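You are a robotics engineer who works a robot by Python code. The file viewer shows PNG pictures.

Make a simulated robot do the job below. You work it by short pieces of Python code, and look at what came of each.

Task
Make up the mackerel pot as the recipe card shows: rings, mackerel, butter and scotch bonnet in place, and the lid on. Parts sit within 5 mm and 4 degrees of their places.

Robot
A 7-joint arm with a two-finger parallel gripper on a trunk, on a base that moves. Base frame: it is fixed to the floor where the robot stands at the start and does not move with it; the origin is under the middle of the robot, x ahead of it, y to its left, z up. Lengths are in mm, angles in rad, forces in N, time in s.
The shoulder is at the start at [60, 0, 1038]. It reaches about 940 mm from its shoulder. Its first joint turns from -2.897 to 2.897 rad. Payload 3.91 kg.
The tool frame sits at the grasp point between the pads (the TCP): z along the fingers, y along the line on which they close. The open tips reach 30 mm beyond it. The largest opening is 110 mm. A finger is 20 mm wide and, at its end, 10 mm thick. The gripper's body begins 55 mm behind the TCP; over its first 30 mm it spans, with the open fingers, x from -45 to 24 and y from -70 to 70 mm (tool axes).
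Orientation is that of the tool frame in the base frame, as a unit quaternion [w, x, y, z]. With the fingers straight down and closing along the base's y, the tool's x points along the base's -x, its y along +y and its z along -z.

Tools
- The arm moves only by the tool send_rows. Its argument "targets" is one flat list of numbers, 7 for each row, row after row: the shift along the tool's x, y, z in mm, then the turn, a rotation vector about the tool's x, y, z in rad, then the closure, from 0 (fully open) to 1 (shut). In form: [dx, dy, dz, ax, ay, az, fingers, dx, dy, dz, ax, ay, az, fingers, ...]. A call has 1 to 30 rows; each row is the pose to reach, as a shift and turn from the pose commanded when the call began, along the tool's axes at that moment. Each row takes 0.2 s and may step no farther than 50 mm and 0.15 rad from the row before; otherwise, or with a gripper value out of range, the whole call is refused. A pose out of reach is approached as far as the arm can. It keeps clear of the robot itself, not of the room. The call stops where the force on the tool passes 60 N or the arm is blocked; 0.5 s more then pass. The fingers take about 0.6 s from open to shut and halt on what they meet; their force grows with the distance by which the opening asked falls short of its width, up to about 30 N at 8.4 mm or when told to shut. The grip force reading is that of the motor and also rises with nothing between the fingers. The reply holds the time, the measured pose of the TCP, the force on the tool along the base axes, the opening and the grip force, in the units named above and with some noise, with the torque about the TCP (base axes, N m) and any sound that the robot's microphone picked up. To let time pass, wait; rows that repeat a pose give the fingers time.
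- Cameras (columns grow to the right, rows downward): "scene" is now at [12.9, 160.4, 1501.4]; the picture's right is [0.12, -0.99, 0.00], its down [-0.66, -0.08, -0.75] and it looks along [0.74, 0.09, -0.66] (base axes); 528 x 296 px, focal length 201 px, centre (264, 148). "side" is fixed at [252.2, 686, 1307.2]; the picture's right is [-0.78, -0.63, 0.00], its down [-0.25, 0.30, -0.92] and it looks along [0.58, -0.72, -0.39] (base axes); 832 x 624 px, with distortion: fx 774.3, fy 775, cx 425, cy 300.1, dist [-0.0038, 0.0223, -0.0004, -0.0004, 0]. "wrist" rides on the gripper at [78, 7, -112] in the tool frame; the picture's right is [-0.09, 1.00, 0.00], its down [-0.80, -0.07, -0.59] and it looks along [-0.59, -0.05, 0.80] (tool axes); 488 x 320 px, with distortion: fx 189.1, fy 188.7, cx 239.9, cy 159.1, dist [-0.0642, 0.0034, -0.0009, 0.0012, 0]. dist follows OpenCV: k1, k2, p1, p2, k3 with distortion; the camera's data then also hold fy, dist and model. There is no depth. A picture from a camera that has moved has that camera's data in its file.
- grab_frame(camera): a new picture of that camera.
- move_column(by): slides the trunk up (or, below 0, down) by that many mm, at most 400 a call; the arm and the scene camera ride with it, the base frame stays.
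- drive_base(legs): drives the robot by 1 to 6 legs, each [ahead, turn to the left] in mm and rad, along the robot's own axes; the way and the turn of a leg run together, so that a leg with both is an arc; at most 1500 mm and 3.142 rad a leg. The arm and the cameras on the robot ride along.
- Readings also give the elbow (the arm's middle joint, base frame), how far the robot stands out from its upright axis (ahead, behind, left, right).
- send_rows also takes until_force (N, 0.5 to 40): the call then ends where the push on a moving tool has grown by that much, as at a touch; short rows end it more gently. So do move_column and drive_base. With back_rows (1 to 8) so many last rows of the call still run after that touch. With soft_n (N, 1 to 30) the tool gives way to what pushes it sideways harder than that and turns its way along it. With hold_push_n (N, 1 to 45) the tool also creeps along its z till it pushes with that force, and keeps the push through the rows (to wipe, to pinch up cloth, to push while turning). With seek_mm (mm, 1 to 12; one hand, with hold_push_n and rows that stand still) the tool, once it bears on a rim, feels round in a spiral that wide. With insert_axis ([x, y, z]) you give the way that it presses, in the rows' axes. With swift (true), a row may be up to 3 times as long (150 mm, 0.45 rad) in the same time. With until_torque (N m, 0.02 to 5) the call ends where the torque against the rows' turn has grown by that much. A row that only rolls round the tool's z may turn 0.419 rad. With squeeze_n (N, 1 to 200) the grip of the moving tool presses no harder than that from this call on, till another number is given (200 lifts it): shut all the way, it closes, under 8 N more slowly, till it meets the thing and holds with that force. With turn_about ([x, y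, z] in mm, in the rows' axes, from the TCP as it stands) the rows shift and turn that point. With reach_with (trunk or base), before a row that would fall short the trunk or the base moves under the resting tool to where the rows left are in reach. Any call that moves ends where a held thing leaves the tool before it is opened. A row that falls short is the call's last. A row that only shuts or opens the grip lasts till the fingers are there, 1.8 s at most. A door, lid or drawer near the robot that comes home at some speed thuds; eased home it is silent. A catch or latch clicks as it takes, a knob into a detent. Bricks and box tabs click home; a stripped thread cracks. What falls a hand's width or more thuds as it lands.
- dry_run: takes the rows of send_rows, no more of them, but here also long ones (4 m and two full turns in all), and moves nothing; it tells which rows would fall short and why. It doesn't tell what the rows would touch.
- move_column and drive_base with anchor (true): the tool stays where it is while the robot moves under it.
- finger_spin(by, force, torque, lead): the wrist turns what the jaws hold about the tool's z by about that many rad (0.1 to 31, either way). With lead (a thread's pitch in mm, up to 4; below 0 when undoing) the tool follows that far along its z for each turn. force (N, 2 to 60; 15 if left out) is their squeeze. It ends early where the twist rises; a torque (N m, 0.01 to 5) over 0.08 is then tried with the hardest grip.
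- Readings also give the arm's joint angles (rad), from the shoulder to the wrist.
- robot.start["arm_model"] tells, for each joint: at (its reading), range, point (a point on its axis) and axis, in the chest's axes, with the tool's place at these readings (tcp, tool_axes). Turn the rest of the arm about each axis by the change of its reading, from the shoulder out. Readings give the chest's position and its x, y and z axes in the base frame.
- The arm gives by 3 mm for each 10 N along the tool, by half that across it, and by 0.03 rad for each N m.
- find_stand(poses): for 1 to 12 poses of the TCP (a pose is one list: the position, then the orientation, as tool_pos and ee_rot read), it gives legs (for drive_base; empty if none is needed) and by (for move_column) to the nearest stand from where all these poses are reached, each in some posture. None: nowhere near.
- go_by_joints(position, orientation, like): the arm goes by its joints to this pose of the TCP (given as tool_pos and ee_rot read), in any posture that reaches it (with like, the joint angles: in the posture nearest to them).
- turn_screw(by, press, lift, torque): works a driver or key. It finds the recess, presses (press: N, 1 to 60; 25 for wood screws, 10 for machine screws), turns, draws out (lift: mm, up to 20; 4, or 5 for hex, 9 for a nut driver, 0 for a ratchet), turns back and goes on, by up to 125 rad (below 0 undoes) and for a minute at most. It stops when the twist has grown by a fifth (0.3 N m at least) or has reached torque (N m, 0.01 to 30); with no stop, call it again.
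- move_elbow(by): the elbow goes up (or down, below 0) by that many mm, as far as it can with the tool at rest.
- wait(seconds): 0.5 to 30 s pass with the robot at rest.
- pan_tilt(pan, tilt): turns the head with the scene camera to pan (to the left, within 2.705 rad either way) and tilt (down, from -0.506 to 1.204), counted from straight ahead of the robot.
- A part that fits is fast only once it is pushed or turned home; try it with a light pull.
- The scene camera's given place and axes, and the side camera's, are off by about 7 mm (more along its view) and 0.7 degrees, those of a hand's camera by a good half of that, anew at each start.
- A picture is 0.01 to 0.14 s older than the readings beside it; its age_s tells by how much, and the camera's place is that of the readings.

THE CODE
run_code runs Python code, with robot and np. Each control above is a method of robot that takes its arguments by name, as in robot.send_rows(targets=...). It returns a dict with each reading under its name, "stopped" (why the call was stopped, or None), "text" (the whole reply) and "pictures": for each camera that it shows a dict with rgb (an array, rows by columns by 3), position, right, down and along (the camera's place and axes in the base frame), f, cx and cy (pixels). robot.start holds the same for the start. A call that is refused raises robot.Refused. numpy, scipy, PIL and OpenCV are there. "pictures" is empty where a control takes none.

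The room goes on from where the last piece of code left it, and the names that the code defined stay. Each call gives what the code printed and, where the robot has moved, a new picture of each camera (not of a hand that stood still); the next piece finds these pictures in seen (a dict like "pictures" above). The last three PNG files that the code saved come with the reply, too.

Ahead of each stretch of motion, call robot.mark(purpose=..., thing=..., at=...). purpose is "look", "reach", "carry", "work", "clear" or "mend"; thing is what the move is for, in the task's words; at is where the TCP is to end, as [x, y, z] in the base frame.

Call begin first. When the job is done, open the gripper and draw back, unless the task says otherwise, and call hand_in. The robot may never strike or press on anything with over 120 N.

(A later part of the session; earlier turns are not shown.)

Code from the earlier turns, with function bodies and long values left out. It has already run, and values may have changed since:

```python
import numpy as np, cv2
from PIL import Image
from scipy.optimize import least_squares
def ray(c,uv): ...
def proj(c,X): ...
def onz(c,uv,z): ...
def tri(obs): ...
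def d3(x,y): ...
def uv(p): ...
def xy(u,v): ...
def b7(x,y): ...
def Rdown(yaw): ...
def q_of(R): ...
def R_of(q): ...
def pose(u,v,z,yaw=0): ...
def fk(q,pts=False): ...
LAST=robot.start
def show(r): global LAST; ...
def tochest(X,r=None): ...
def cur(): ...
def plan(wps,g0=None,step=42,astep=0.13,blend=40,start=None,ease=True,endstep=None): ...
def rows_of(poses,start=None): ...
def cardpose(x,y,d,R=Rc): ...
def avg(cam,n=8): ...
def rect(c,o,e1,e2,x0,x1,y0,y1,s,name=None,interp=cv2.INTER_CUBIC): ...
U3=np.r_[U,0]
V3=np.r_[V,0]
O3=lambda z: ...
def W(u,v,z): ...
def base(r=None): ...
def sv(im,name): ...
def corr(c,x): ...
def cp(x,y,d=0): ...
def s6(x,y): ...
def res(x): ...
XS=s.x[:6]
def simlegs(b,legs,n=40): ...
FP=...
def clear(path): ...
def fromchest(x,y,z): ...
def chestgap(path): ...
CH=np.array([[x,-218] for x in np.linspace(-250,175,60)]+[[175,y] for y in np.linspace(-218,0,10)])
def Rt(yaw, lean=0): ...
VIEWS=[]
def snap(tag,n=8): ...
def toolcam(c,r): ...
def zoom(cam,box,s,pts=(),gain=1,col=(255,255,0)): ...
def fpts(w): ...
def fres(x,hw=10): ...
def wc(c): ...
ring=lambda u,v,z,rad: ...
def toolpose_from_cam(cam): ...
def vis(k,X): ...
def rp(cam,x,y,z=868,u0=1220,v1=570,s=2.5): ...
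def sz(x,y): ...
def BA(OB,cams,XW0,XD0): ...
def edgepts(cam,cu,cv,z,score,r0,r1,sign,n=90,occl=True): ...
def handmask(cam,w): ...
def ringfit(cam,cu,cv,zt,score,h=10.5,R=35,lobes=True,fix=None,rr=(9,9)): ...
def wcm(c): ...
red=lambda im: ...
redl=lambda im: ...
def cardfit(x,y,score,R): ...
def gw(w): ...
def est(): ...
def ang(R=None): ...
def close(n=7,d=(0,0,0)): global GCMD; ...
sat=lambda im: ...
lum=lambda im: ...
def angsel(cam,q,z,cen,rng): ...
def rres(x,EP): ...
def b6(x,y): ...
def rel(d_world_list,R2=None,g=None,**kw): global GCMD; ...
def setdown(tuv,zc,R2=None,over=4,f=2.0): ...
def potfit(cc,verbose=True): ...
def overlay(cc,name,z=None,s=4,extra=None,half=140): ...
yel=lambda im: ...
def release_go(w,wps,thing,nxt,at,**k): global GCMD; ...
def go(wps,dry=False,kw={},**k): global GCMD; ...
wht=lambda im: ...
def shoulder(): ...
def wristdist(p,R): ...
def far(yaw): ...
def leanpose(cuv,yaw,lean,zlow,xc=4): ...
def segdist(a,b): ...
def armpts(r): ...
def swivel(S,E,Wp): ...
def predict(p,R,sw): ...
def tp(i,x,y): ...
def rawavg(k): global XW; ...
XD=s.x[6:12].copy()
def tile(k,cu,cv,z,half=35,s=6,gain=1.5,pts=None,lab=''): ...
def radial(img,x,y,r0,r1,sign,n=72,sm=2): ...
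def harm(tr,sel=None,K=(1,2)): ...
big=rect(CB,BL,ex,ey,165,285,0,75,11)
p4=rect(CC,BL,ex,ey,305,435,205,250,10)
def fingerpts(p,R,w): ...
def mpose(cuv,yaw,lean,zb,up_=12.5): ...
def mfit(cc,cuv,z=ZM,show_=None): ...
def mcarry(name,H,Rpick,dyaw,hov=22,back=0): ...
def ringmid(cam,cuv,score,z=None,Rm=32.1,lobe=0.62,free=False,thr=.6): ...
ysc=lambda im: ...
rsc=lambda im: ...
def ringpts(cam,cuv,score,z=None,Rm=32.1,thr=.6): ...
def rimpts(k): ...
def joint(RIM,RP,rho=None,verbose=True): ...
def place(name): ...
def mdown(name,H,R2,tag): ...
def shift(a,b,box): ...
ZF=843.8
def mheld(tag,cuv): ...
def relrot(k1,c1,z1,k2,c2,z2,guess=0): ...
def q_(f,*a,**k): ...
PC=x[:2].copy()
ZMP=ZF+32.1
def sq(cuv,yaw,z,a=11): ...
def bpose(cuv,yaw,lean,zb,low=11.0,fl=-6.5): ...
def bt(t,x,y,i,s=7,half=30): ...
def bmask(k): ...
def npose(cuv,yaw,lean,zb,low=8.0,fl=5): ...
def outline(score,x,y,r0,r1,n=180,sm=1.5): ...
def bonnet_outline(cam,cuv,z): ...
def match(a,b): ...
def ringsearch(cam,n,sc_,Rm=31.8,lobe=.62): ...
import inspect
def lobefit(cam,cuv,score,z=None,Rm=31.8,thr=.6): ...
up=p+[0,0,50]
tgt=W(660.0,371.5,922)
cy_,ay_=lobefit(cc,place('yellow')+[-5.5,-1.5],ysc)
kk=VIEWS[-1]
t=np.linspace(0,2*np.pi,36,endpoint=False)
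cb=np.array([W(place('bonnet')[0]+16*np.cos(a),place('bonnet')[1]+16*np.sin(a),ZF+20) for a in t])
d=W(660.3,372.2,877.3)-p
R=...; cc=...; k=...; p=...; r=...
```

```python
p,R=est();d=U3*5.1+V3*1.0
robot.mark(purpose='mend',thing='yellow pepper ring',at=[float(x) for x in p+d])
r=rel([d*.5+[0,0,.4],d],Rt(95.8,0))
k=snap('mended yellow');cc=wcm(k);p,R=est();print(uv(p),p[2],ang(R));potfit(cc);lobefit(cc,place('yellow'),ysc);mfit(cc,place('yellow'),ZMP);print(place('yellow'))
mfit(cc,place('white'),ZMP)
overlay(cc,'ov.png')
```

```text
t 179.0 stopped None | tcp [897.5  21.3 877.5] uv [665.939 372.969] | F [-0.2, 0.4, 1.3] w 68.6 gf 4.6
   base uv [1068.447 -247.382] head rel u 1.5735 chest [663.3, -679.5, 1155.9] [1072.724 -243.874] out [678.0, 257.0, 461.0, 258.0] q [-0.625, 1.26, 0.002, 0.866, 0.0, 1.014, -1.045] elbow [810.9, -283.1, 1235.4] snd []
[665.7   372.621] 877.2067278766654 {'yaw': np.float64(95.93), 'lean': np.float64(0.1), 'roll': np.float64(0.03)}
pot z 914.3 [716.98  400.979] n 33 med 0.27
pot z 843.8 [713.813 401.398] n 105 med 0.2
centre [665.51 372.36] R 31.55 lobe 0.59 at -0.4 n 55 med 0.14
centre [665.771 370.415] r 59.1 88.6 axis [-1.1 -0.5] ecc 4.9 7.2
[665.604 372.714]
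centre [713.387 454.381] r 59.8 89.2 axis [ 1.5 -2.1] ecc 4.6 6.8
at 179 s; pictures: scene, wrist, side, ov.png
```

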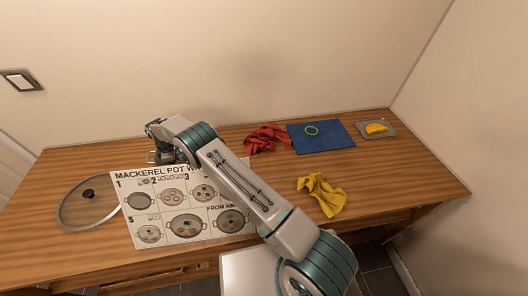

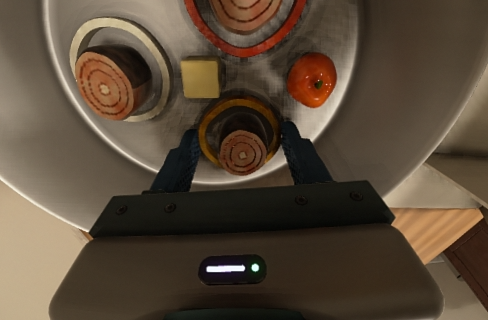

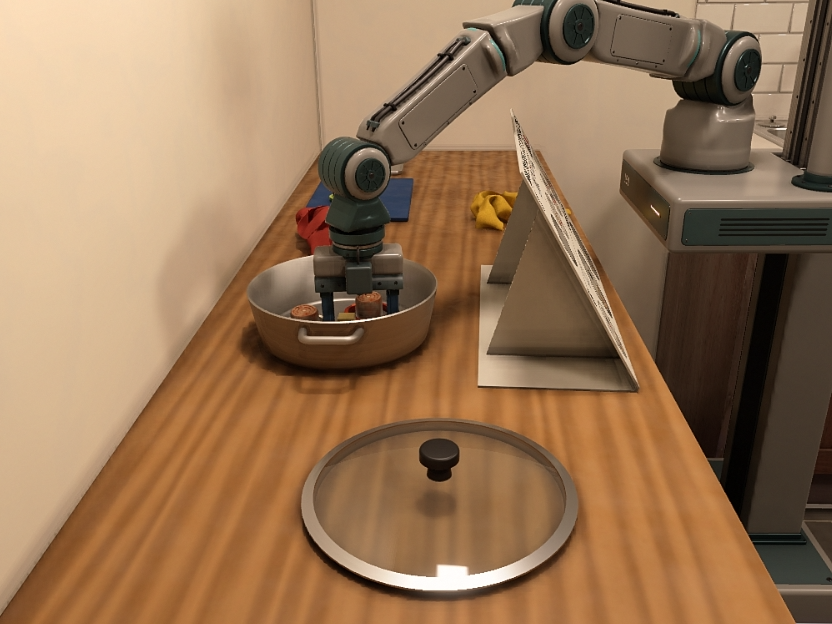

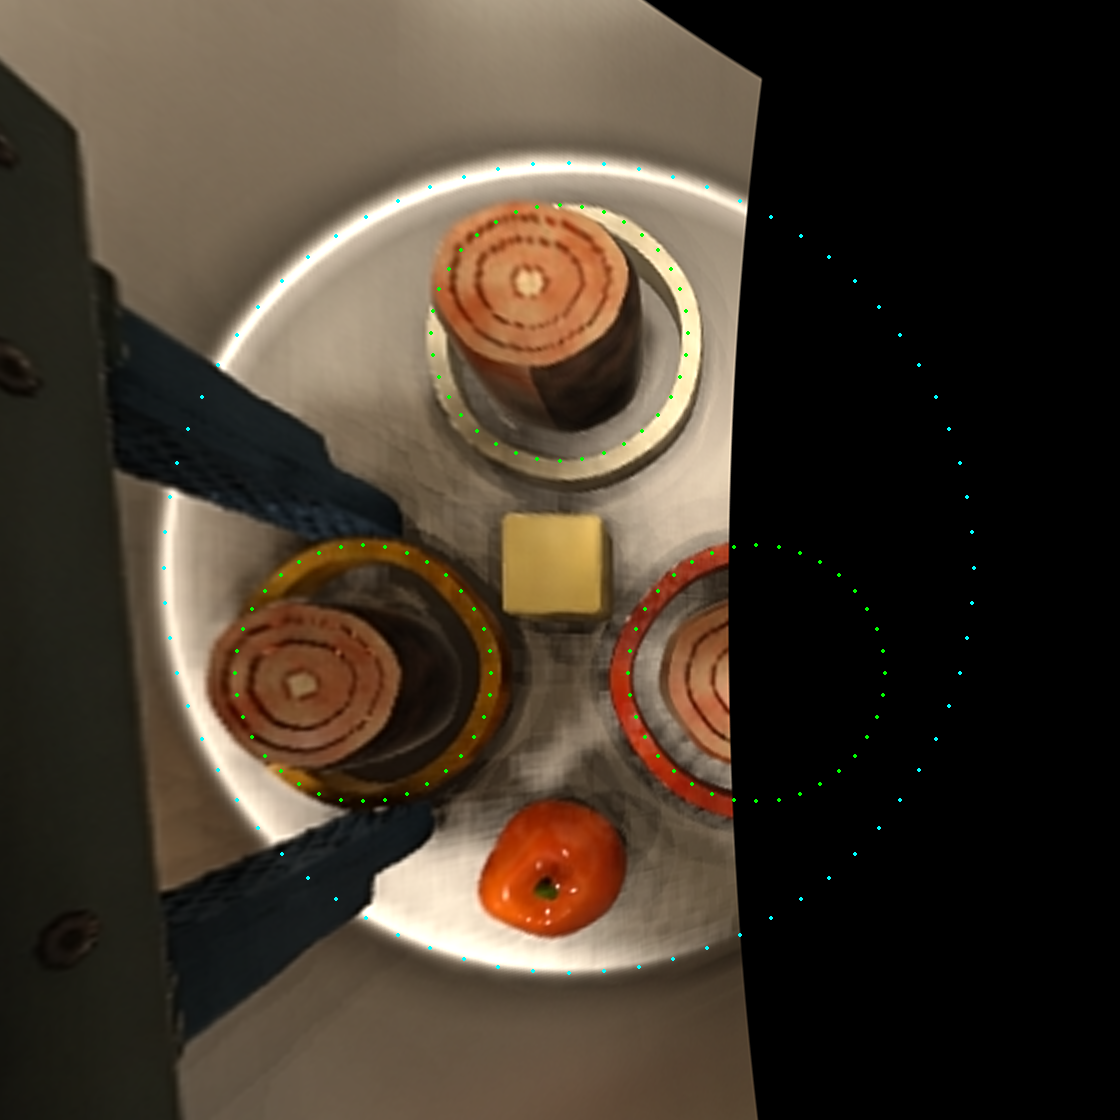

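```python
sd=corr(avg('side',10),XD)
print(uv(sd['position']),sd['position'][2])
a=sd.get('rgbf',sd['rgb'])
im=cv2.resize(np.clip(a[405:605,285:595]*1.3,0,255).astype(np.uint8),None,fx=4,fy=4,interpolation=cv2.INTER_CUBIC);sv(im,'lid.png')
im=cv2.resize(np.clip(a[428:492,407:471]*2.2,0,255).astype(np.uint8),None,fx=14,fy=14,interpolation=cv2.INTER_CUBIC);sv(im,'knob.png')
VW={k['tag']:k for k in VIEWS}
for k in VIEWS:
    c2=wcm(k);P_=W(356,272,890);
    if (P_-c2['position'])@c2['along']>20:
        q=proj(c2,P_[None])[0]
        if 0<q[0]<488 and 0<q[1]<320: print(k['tag'],q.round(), ('mask' in c2) and c2['mask'][int(q[1]),int(q[0])])
```

```text
[-260.312  274.238] 1304.8785489566385
red over pot [437. 201.] 0
red low [485. 254.] 0
pre mend red [333. 286.] 1
at mend red [341. 313.] 1
held mend red [340. 314.] 1
mended red [337. 313.] 1
pre mend yellow [284. 278.] 1
at mend yellow [289. 304.] 1
held mend yellow [289. 304.] 1
mended yellow [295. 305.] 1
at 179 s; pictures: lid.png, knob.png
```

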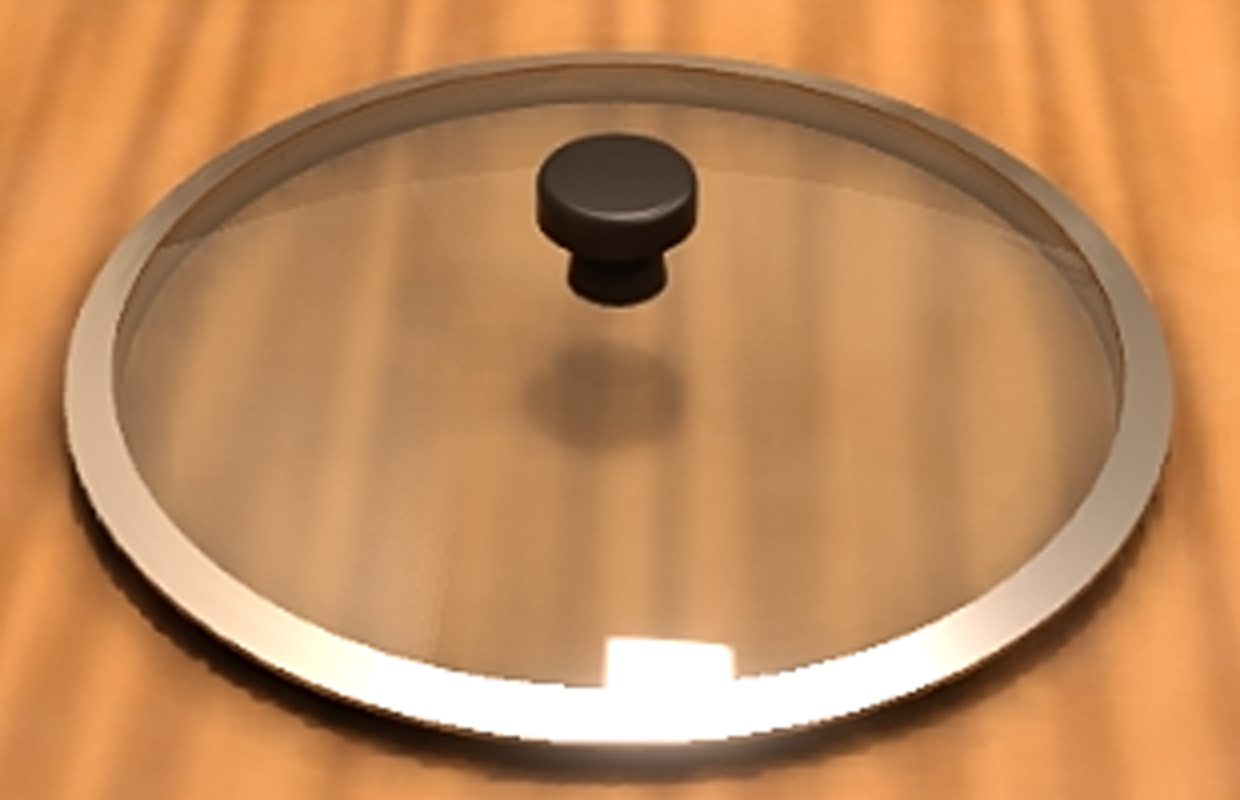

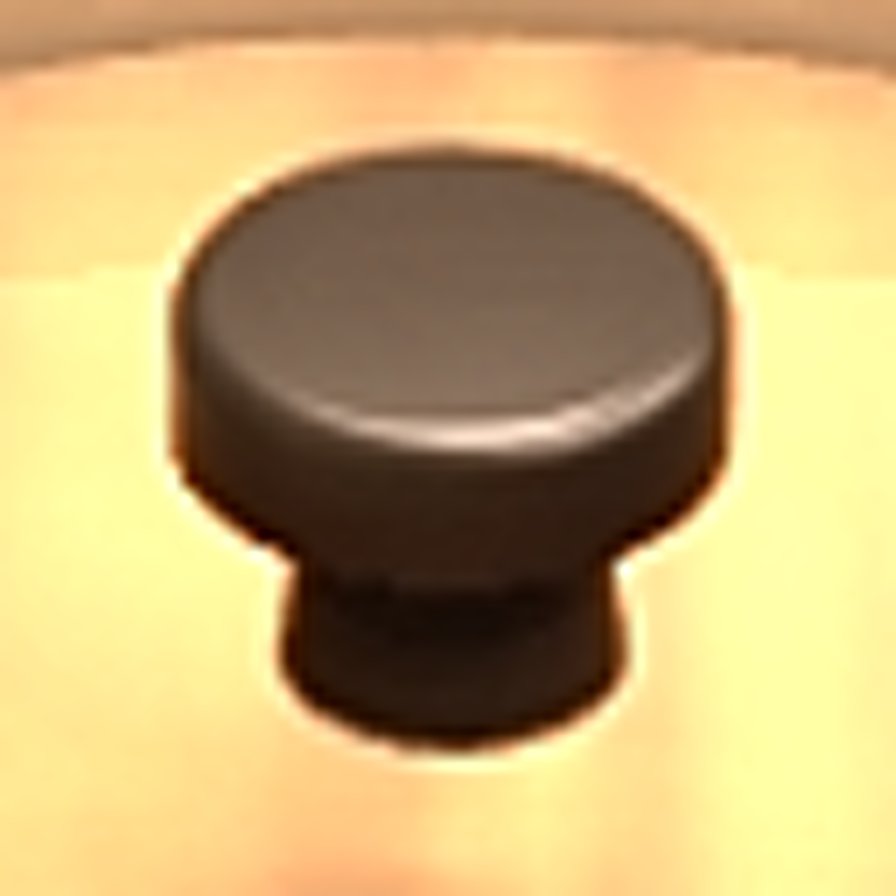

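```python
L_=lambda x,y:np.array([(x+.5)/4-.5+285,(y+.5)/4-.5+405]);K_=lambda x,y:np.array([(x+.5)/14-.5+407,(y+.5)/14-.5+428])
outer=np.array([L_(*q) for q in[(617,52),(65,392),(1172,398),(625,745),(300,112),(935,112),(150,215),(1085,215),(200,600),(1035,605)]])
for z in(848,851,854,857):
    P_=uv(onz(sd,outer,z));s=least_squares(lambda x:np.hypot(*(P_-x[:2]).T)-x[2],[356,272,128],loss='soft_l1');c=s.x
    sk=uv(onz(sd,L_(617,102)[None],842))[0]
    def zon(q,du):  # height at which the ray meets u = centre + du
        v=ray(sd,q)[0];t=((c[0]+du)-uv(sd['position'])[0])/(v@U3);X=sd['position']+t*v;return X[2],uv(X)[1]
    print(z,c.round(1),np.abs(s.fun).max().round(1),'skirt r',(np.hypot(*(sk-c[:2]))).round(1),'top',np.round(zon(K_(452,297),0),1),'head bottom',np.round(zon(K_(452,590),-18)[0],1),'foot',np.round(zon(K_(455,755),-12)[0],1),'D',(zon(K_(170,330),0)[1]-zon(K_(735,330),0)[1]).round(1),(zon(K_(278,650),0)[1]-zon(K_(632,650),0)[1]).round(1))
c2=wcm(VW['red over pot']);sv(zoom(c2,(380,140,488,260),8,gain=1.5),'z.png')
b=base();print(b)
best=[]
for legs in ([[-137,-.72],[-150,0],[60,1.05],[190,0]],[[-150,-.75],[-130,0],[130,1.1],[110,0]],[[-150,-.75],[-110,0],[0,1.15],[200,0]],[[-150,-.8],[-70,0],[0,1.35],[190,0]]):
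    pa=simlegs(b,legs);e=pa[-1];S=e[:2]+60*np.array([np.cos(e[2]),np.sin(e[2])])
    print(legs,e[:2].round(),np.degrees(e[2]).round(),'S',S.round(),clear(pa),chestgap(pa),'lid',np.linalg.norm(np.r_[S-[356,272],67]).round(),'pot',np.linalg.norm(S-PC).round())
print(FP.min(0),FP.max(0),CH.min(0),CH.max(0))
```

```text
848 [350.8 273.4 129.8] 2.8 skirt r 112.9 top [893.8 273.5] head bottom 883.2 foot 865.7 D 37.8 24.0
851 [346.8 273.4 128.9] 2.8 skirt r 116.9 top [896.5 273.5] head bottom 886.0 foot 868.7 D 37.5 23.8
854 [342.8 273.4 128.1] 2.7 skirt r 120.9 top [899.2 273.5] head bottom 888.9 foot 871.6 D 37.3 23.7
857 [338.8 273.4 127.2] 2.7 skirt r 124.9 top [901.9 273.5] head bottom 891.7 foot 874.5 D 37.0 23.5
[1072.724 -243.874    1.574]
[[-137, -0.72], [-150, 0], [60, 1.05], [190, 0]] [ 876. -247.] 109.0 S [ 856. -190.] (np.float64(-26.4), np.float64(45.5)) 25.4 lid 685.0 pot 608.0
[[-150, -0.75], [-130, 0], [130, 1.1], [110, 0]] [ 917. -251.] 110.0 S [ 897. -195.] (np.float64(-24.2), np.float64(45.3)) 22.1 lid 718.0 pot 623.0
[[-150, -0.75], [-110, 0], [0, 1.15], [200, 0]] [ 866. -277.] 113.0 S [ 843. -222.] (np.float64(-3.9), np.float64(45.3)) 22.1 lid 697.0 pot 636.0
[[-150, -0.8], [-70, 0], [0, 1.35], [190, 0]] [ 866. -266.] 122.0 S [ 835. -215.] (np.float64(-26.8), np.float64(45.7)) 21.5 lid 686.0 pot 628.0
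[-254. -258.] [250. 258.] [-250. -218.] [175.   0.]
at 179 s; pictures: z.png
```

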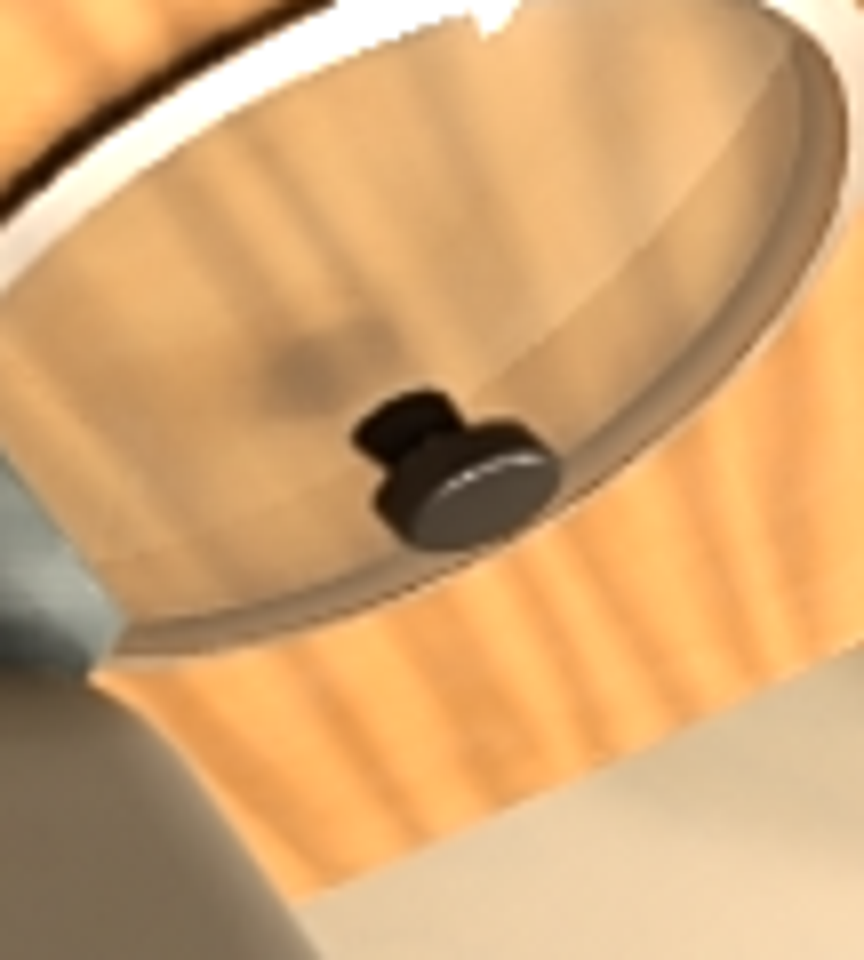

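```python
X,e=tri([(c2,(440.2,202.3)),(sd,K_(452,297))]);print('knob top',uv(X),X[2],e)
p,R=est()
up=p+[0,0,52]
tgt=W(742,392,1000)
robot.mark(purpose='clear',thing='yellow pepper ring',at=[float(x) for x in tgt])
r=show(robot.send_rows(targets=[0,0,0,0,0,0,gw(81)]));GCMD=gw(81)
r=go([(up,R,gw(81)),(tgt,Rt(90,0),gw(81))],blend=20)
k=snap('all in',12);cc=wcm(k)
print(ang(est()[1]),uv(est()[0]),est()[0][2])
potfit(cc)
for n,s_ in(('red',rsc),('yellow',ysc)):
    print(n,place(n));
    try: lobefit(cc,place(n),s_)
    except Exception as e: print(e)
print('white',ringmid(cc,place('white'),lambda a:a[...,2],Rm=32.3,lobe=0))
for n in('red','yellow','white'): mfit(cc,place(n),ZMP)
overlay(cc,'ov.png')
```

```text
knob top [352.417 271.296] 892.9907629228787 [array([-1.2,  0.6]), array([ 2.3, -0.2])]
t 179.5 stopped None | tcp [897.6  21.4 877.2] uv [665.922 373.109] | F [0.3, 0.6, -1.3] w 80.7 gf 0.1
   base uv [1068.447 -247.382] head rel u 1.5735 chest [663.2, -679.5, 1155.9] [1072.663 -243.953] out [678.0, 257.0, 461.0, 258.0] q [-0.625, 1.262, 0.002, 0.864, 0.0, 1.016, -1.045] elbow [810.9, -283.1, 1235.4] snd []
t 181.2 stopped None | tcp [ 961.2  -26.7 1002.1] uv [743.023 393.455] | F [0.8, 0.2, 0.8] w 80.7 gf 0.0
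   base uv [1068.447 -247.382] head rel u 1.5735 chest [663.5, -679.5, 1155.6] [1072.848 -243.717] out [695.0, 257.0, 383.0, 258.0] q [-0.534, 0.983, -0.035, 1.068, 0.026, 1.089, -1.066] elbow [831.4, -328.3, 1334.4] snd []
{'yaw': np.float64(90.17), 'lean': np.float64(-0.27), 'roll': np.float64(0.28)} [743.05  393.297] 1001.9847069873006
pot z 914.3 [715.729 401.45 ] n 113 med 0.24
pot z 843.8 [715.018 402.696] n 197 med 0.34
red [763.638 372.714]
centre [764.22 372.63] R 31.92 lobe 0.68 at -1.9 n 108 med 0.13
yellow [665.604 372.714]
centre [666.37 373.95] R 31.83 lobe 0.63 at -2.1 n 95 med 0.14
white (array([ 2.11, -0.14, 32.29]), 32, np.float64(0.22))
centre [764.105 372.674] r 59.9 89.1 axis [-2.3  3.7] ecc 5.9 7.7
centre [666.51  372.008] r 58.9 88.6 axis [ 5.7 -2. ] ecc 3.7 6.9
centre [714.495 456.644] r 61.0 89.6 axis [ 8.8 -4.4] ecc 3.2 6.9
at 181 s; pictures: scene, wrist, side, ov.png
```

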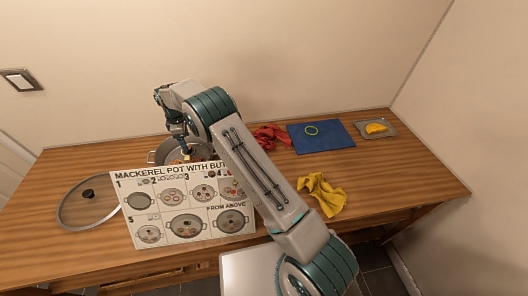

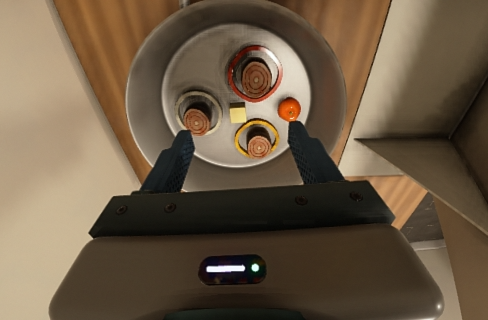

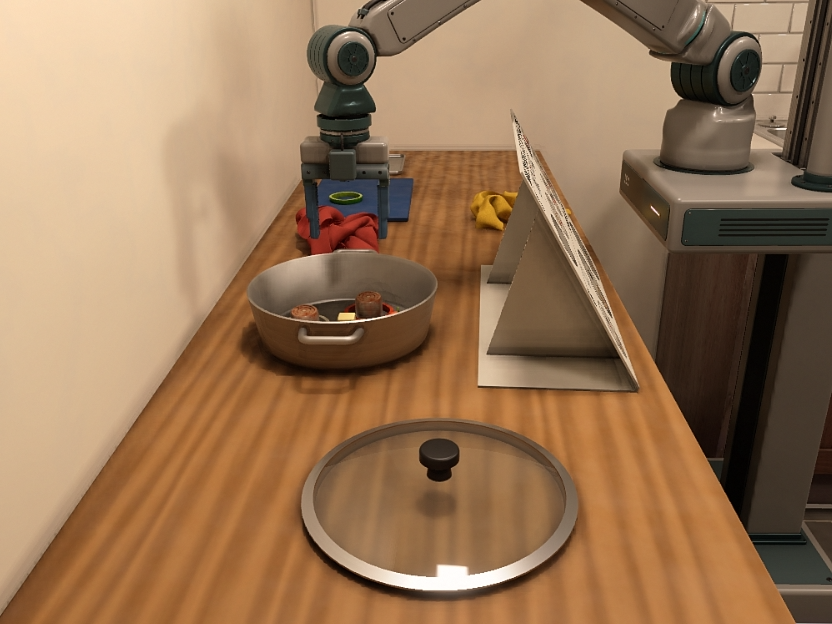

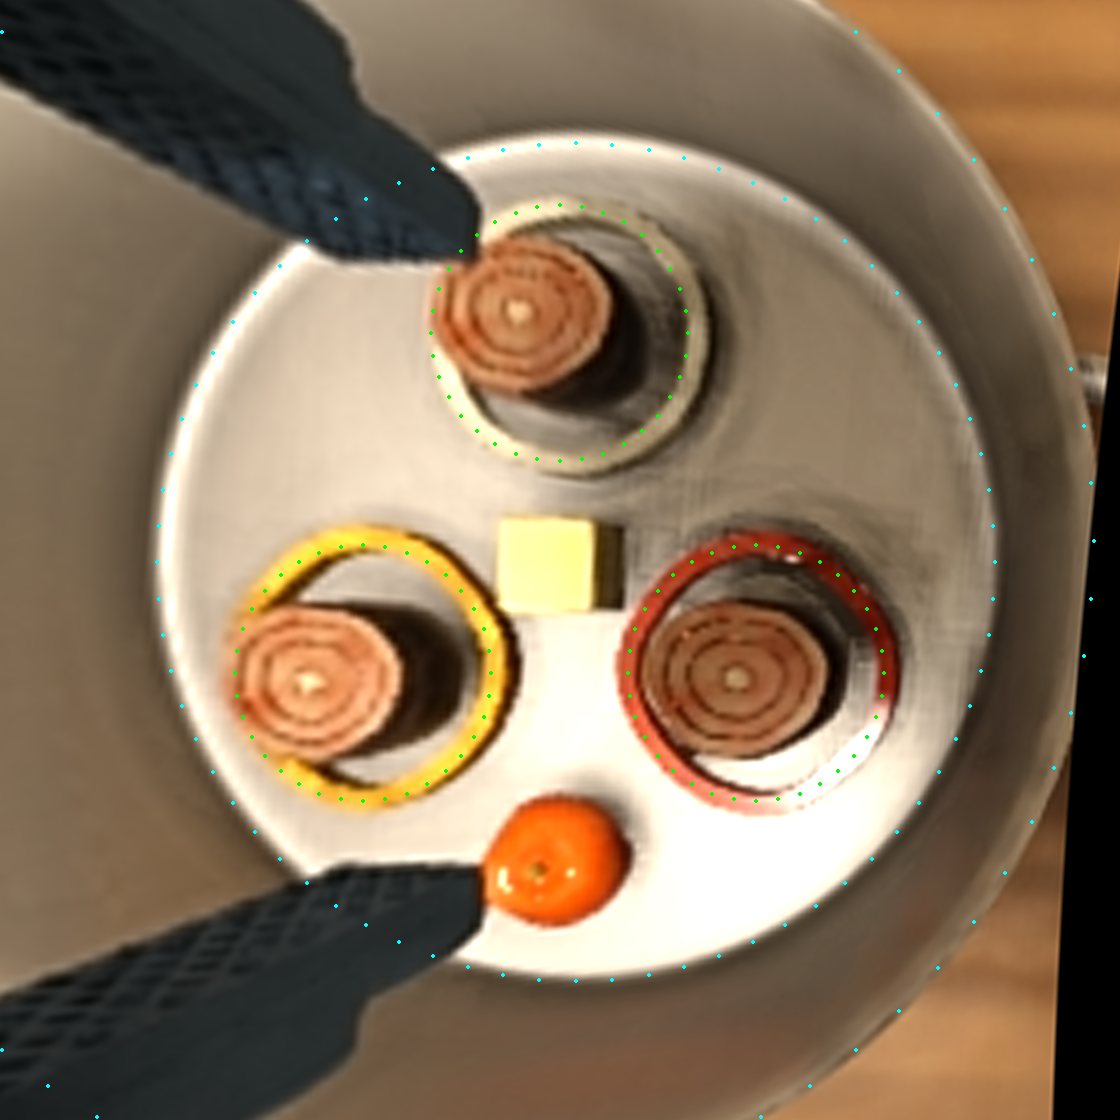

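```python
import os,glob
fs=sorted(glob.glob('*.png'),key=os.path.getmtime);print(os.getcwd(),[(f,Image.open(f).size) for f in fs])
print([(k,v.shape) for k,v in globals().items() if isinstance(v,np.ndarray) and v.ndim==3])
```

```text
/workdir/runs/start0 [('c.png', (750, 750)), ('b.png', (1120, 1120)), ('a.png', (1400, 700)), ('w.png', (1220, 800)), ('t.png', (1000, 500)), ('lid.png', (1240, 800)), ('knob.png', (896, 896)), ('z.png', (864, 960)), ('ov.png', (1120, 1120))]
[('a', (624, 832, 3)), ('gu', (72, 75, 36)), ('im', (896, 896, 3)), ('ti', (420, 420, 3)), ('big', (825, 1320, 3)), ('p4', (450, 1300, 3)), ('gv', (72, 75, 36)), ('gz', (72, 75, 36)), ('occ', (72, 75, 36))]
at 181 s; pictures: none, as the robot has not moved
```

```python
sc=corr(avg('scene',24),XS)
sv(zoom(sc,(100,150,270,260),8,gain=1.1),'card.png')
sv(np.clip(big,0,255).astype(np.uint8),'big.png');sv(np.clip(p4,0,255).astype(np.uint8),'p4.png')
```

```text
at 181 s; pictures: card.png, big.png, p4.png
```

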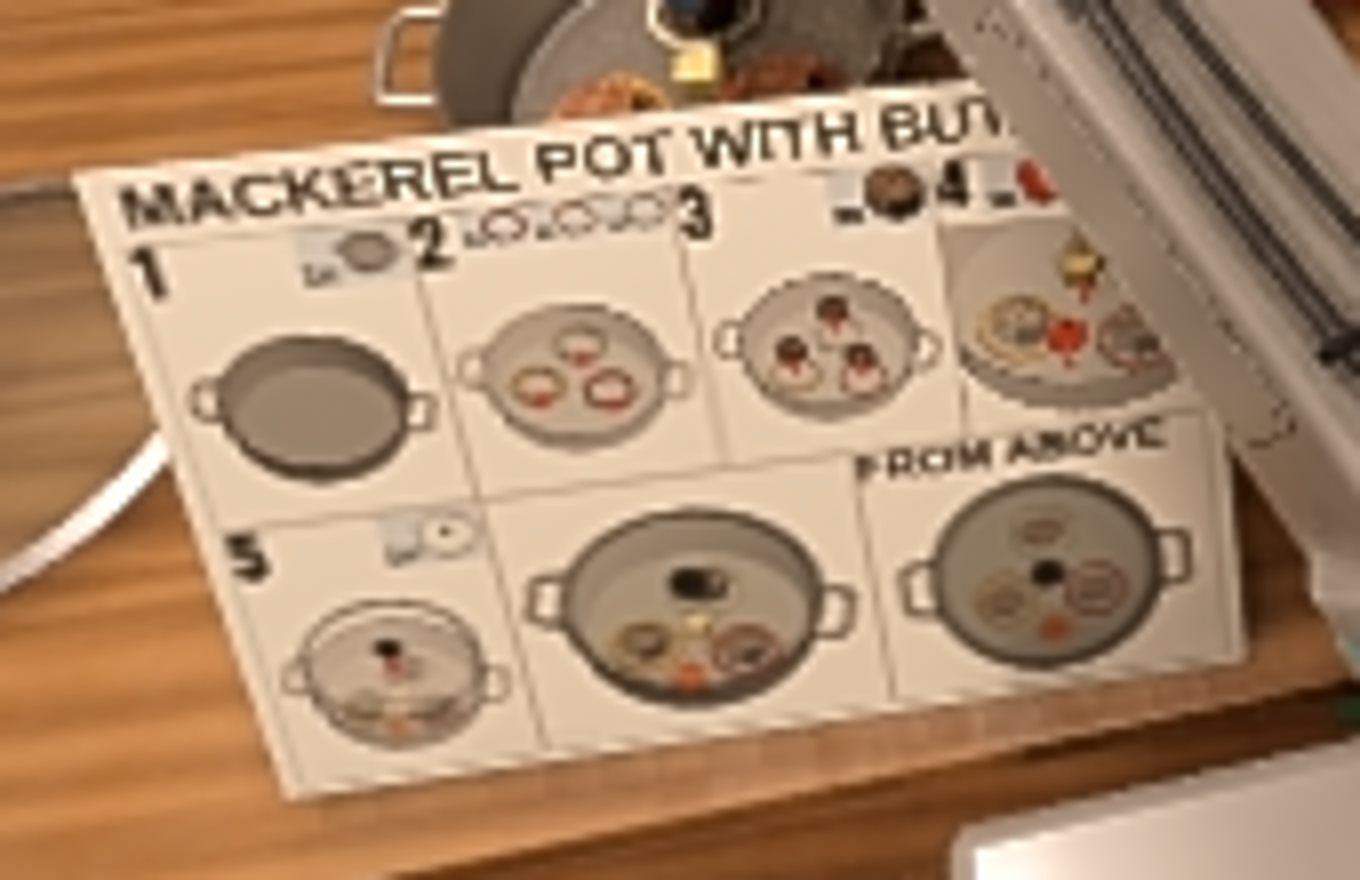

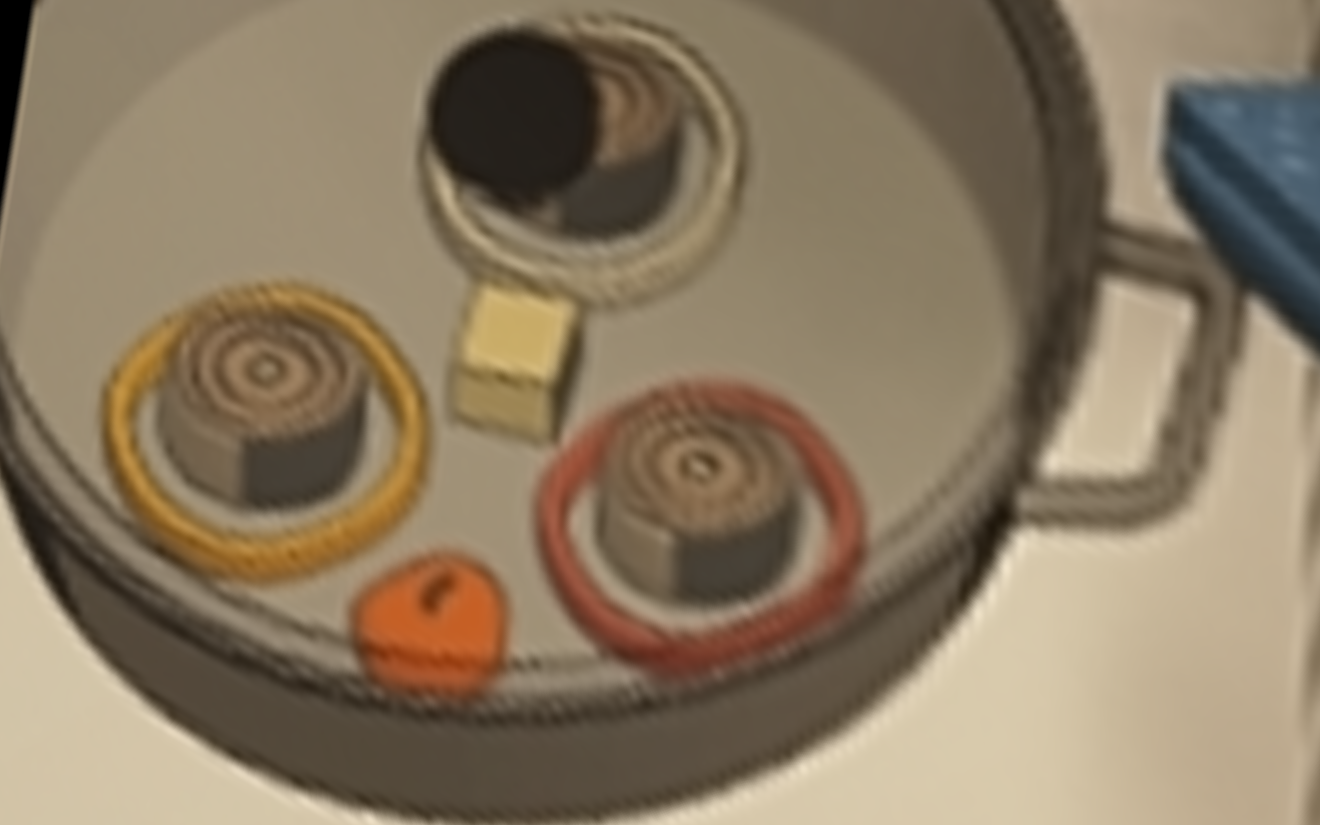

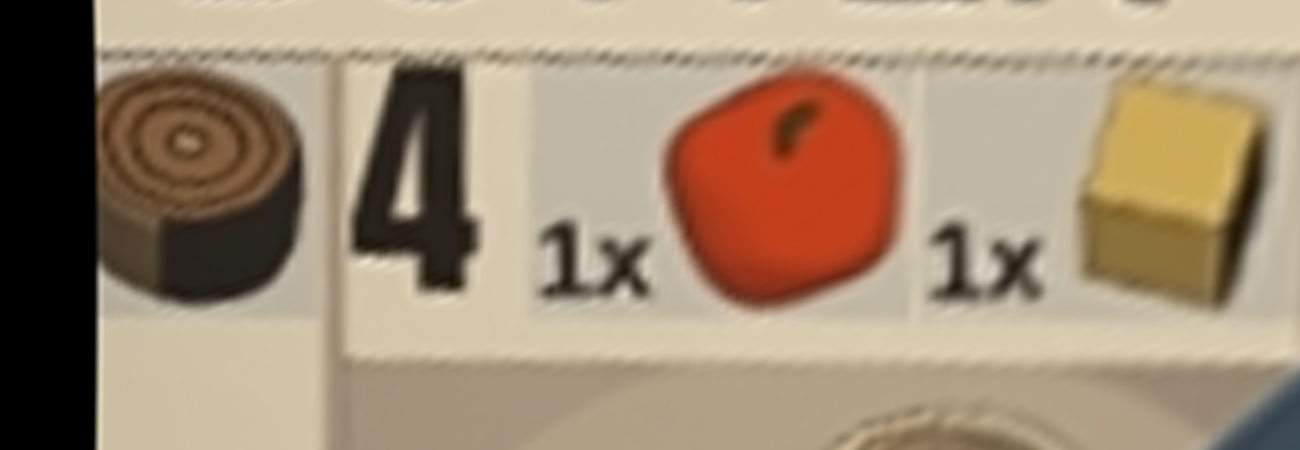

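```python
b=base()
def mk(x): return [[-137,-.72],[x[0],0],[0,x[1]],[x[2],0]]
s=least_squares(lambda x:(simlegs(b,mk(x))[-1]-[795,-318,np.radians(108)])*[1,1,300],[-170,1.,200]);legs=[[round(float(a),1),round(float(t),3)] for a,t in mk(s.x)]
pa=simlegs(b,legs);e=pa[-1];S=e[:2]+60*np.array([np.cos(e[2]),np.sin(e[2])])
print(legs,e,S,clear(pa),clear(pa[-1:]),chestgap(pa),'lid',np.linalg.norm(np.r_[S-[350,273],50]).round(),'pot',np.linalg.norm(S-PC).round(),'min v',pa[:,1].min())
# hand pose for the drive
for hu,hv in((800,365),(820,380)):
    h=np.array([hu,hv])-b[:2];c_,s_=np.cos(-b[2]),np.sin(-b[2]);h=np.array([c_*h[0]-s_*h[1],s_*h[0]+c_*h[1]])
    hp=np.array([[u+np.cos(a)*h[0]-np.sin(a)*h[1],v+np.sin(a)*h[0]+np.cos(a)*h[1]] for u,v,a in pa])
    print(hp.min(0),hp.max(0),hp[-1],predict(W(hu,hv,1175),Rt(90,0),0))
go([(W(810,372,1175),Rt(80,0),gw(70))],dry=True)
sv(cv2.resize(sc['rgb'].astype(np.uint8),None,fx=2,fy=2),'a.png')
```

```text
[[-137.0, -0.72], [-237.8, 0.0], [0.0, 1.031], [242.5, 0.0]] [ 794.879 -318.101    1.885] [ 776.312 -261.046] (np.float64(26.9), np.float64(45.4)) (np.float64(47.2), np.float64(280.2)) 25.3 lid 685.0 pot 665.0 min v -548.6984958255396
[348.846 -52.677] [1222.324  370.545] [348.846 177.92 ] (653, 306, 295)
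[363.296 -32.277] [1247.251  383.106] [363.296 198.321] (657, 306, 290)
6 rows: every row is in reach
at 181 s; pictures: scene, wrist, side, a.png
```

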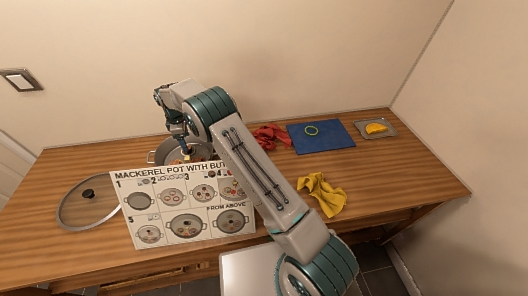

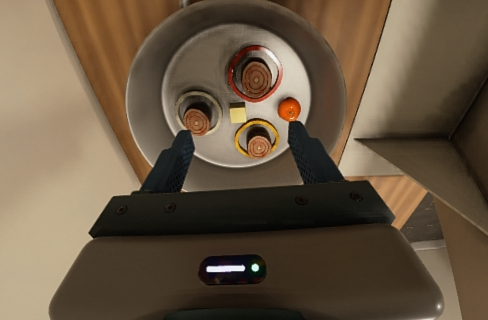

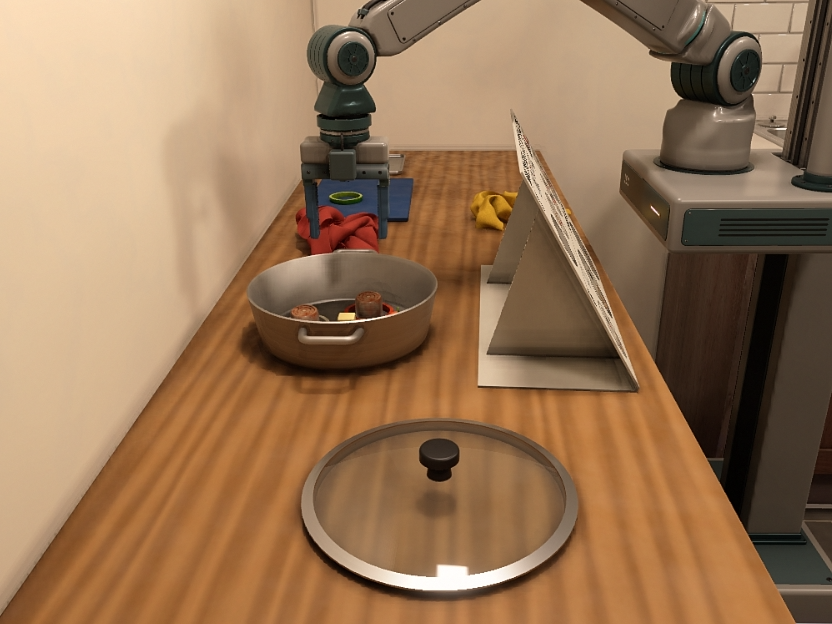

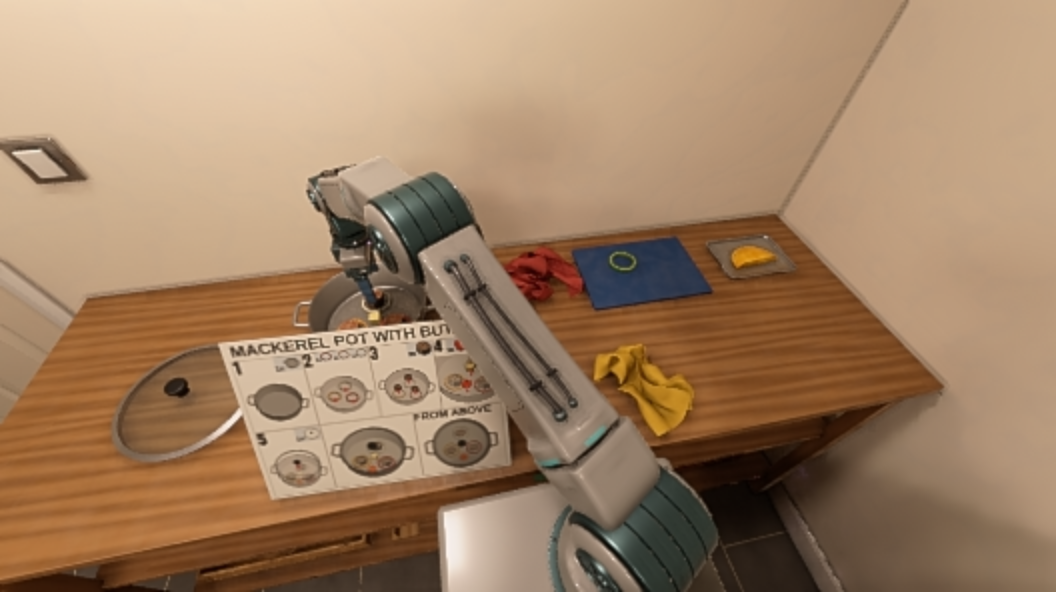

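```python
robot.mark(purpose='reach',thing='lid',at=[float(x) for x in W(348,272,905)])
r=go([(W(815,385,1178),Rt(76,0),gw(70))])
assert not r['stopped'] and r['tool_pos'][2]>1168
r=show(robot.drive_base(legs=legs));print(r['text']);print(base(),np.degrees(base()[2]))
```

```text
t 182.7 stopped None | tcp [ 998.1  -89.5 1178.8] uv [815.208 383.721] | F [0.5, 0.4, 0.8] w 70.9 gf 0.0
   base uv [1068.447 -247.382] head rel u 1.5735 chest [663.1, -679.6, 1155.6] [1072.68  -244.093] out [690.0, 257.0, 306.0, 258.0] q [-0.461, 0.7, -0.073, 1.089, 0.051, 1.349, -0.929] elbow [830.7, -395.0, 1423.9] snd []
t 190.6 stopped None | tcp [ 571.5  155.1 1177.3] uv [359.44  199.081] | F [-0.4, 0.6, -0.6] w 70.9 gf 0.0
   base uv [ 798.091 -324.174] head rel u 1.8755 chest [429.8, -512.0, 1156.0] [ 796.81  -324.186] out [691.0, 254.0, 307.0, 258.0] q [-0.461, 0.703, -0.072, 1.084, 0.049, 1.353, -0.929] elbow [501.7, -190.4, 1419.7] snd []
time: 190.6
tool_pos: [571.5, 155.1, 1177.3]
ee_rot: [0.0, 0.912, -0.41, 0.0]
contact_force: [-0.4, 0.6, -0.6]
moment: [-0.02, -0.01, 0.04]
gripper_width: 70.9
gripper_force: 0.0
joint angles: [-0.461, 0.703, -0.072, 1.084, 0.049, 1.353, -0.929]
elbow: [501.7, -190.4, 1419.7]
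trunk travel left (down, up): [-601.0, 9.0]
robot x, y, heading: [430.6, -513.0, 0.97]
stands out: [691.0, 254.0, 307.0, 258.0]
chest position: [429.8, -512.0, 1156.0]
chest axes: [[0.5614, 0.8276, -0.0005], [-0.8276, 0.5614, -0.0002], [0.0001, 0.0006, 1.0]]
head pan, tilt: [-0.201, 0.85]
[ 796.81  -324.186    1.88 ] 107.73161187364745
at 191 s; pictures: scene, wrist, side
```

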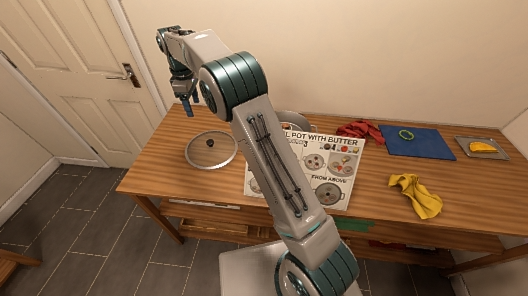

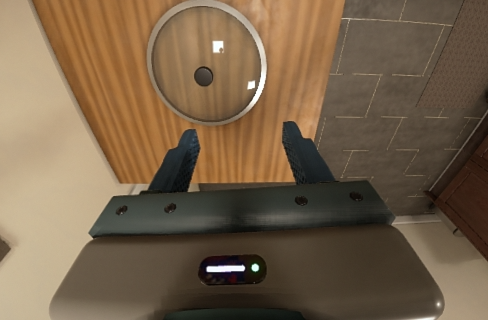

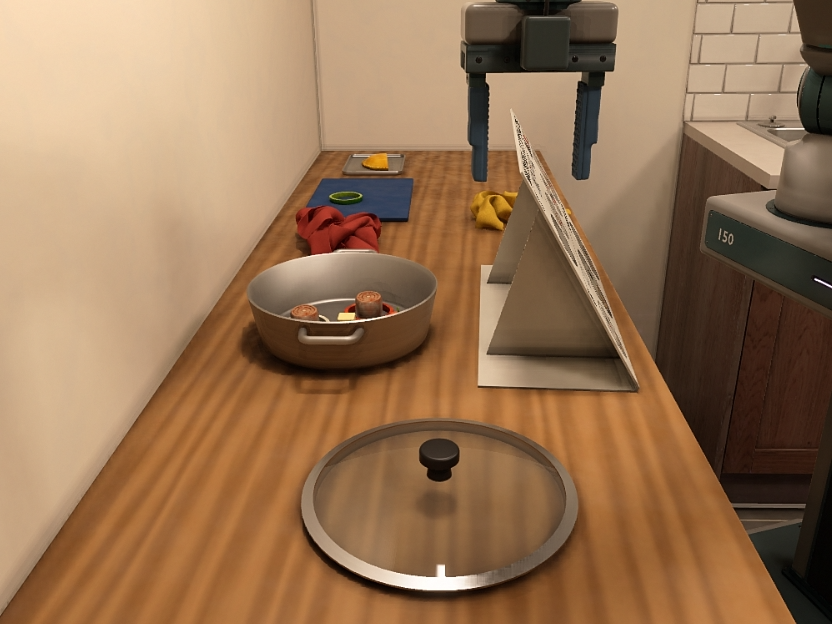

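```python
k=snap('high lid');cc=wcm(k);sd=corr(avg('side',8),XD)
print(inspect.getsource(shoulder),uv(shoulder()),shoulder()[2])
def knobfit(cc,cuv,z):
    e=edgepts(cc,*cuv,z,lum,12,26,1,n=72);P_=uv(onz(cc,e,z))
    s=least_squares(lambda x:np.hypot(*(P_-x[:2]).T)-x[2],[*cuv,18],loss='cauchy',f_scale=.4);return s.x,len(e)
def lidfit(cams,c0,z0,R=None,fixz=False):
    E=[edgepts(c,*c0,z0,sat,122,136,1,n=180) for c in cams]
    def res(x): return np.concatenate([np.hypot(*(uv(onz(c,e,z0 if fixz else x[3]))-x[:2]).T)-(R or x[2]) for c,e in zip(cams,E)])
    s=least_squares(res,[*c0,128,z0],loss='cauchy',f_scale=.5);print('lid',s.x.round(1),[len(e) for e in E],np.median(abs(s.fun)).round(2));return s.x,E
print(knobfit(cc,(350,272),890))
for z in(848,852,856): lidfit([cc],(350,272),z,fixz=True)
x,E=lidfit([cc,sd],(348,273),851)
sv(zoom(cc,(135,0,285,135),7,E[0],gain=1.2),'z.png')
A=armpts(LAST);sw=swivel(A[1],A[3],A[5]);print(sw)
for pz in((348,272,905),(380,380,990),(550,401,1000),(715,401,1000),(715,401,965)): print(pz,predict(W(*pz),Rt(94,0),sw))
```

```text
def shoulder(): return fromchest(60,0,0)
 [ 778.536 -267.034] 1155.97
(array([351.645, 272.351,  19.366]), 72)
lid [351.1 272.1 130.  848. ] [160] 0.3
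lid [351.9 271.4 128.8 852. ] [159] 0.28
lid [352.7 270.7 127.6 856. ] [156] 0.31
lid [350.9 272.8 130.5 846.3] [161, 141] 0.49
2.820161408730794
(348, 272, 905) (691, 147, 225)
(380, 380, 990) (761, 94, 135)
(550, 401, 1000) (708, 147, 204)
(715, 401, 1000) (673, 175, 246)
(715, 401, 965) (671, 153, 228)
at 191 s; pictures: z.png
```

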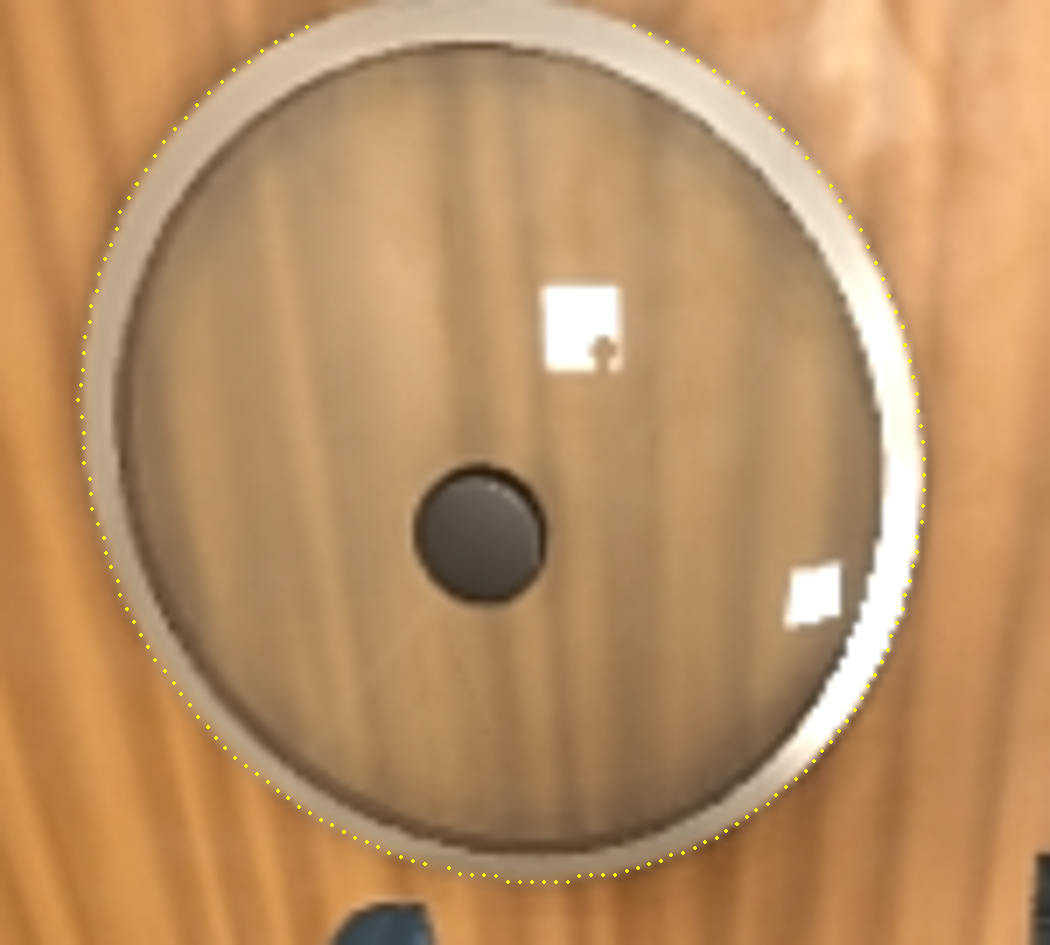

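```python
LC=np.array([351.3,272.2])
robot.mark(purpose='reach',thing='lid',at=[float(x) for x in W(*LC,903)])
r=go([(W(352,268,1020),Rt(93,0),gw(62)),(W(*LC,938),Rt(92,0),gw(60))],blend=50)
k=snap('pre lid');cc=wcm(k);p,R=est();print(uv(p),p[2],ang(R))
sd=corr(k['side'],XD)
for z in(846,849,852): lidfit([cc],LC,z,fixz=True)
x,E=lidfit([cc,wcm(VIEWS[-2])],LC,849)
print(knobfit(cc,LC,888.5))
t=np.linspace(0,2*np.pi,36,endpoint=False)
circ=lambda c,r_,z:np.array([W(c[0]+r_*np.cos(a),c[1]+r_*np.sin(a),z) for a in t])
sv(zoom(cc,(170,70,310,190),8,np.vstack([proj(cc,circ(x[:2],18.5,893)),proj(cc,circ(x[:2],18.5,883)),proj(cc,circ(x[:2],12,866))]),gain=1.6),'z.png')
```

```text
t 193.7 stopped None | tcp [624.9 207.  939.1] uv [351.57 273.13] | F [0.8, 0.2, -0.2] w 62.0 gf 0.0
   base uv [ 798.012 -324.112] head rel u 1.8775 chest [429.7, -512.3, 1156.0] [ 796.985 -324.45 ] out [764.0, 254.0, 291.0, 258.0] q [-0.379, 1.141, -0.047, 0.932, 0.047, 1.065, -0.958] elbow [545.8, -109.7, 1277.9] snd []
[351.305 272.785] 938.8478026420046 {'yaw': np.float64(91.98), 'lean': np.float64(0.09), 'roll': np.float64(0.28)}
lid [350.1 271.9 131.1 846. ] [80] 0.16
lid [351.2 271.9 129.2 849. ] [78] 0.15
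lid [352.4 271.8 127.2 852. ] [78] 0.16
lid [351.  272.  130.  847.8] [78, 158] 0.25
(array([349.418, 271.598,  19.6  ]), 72)
at 194 s; pictures: scene, wrist, side, z.png
```

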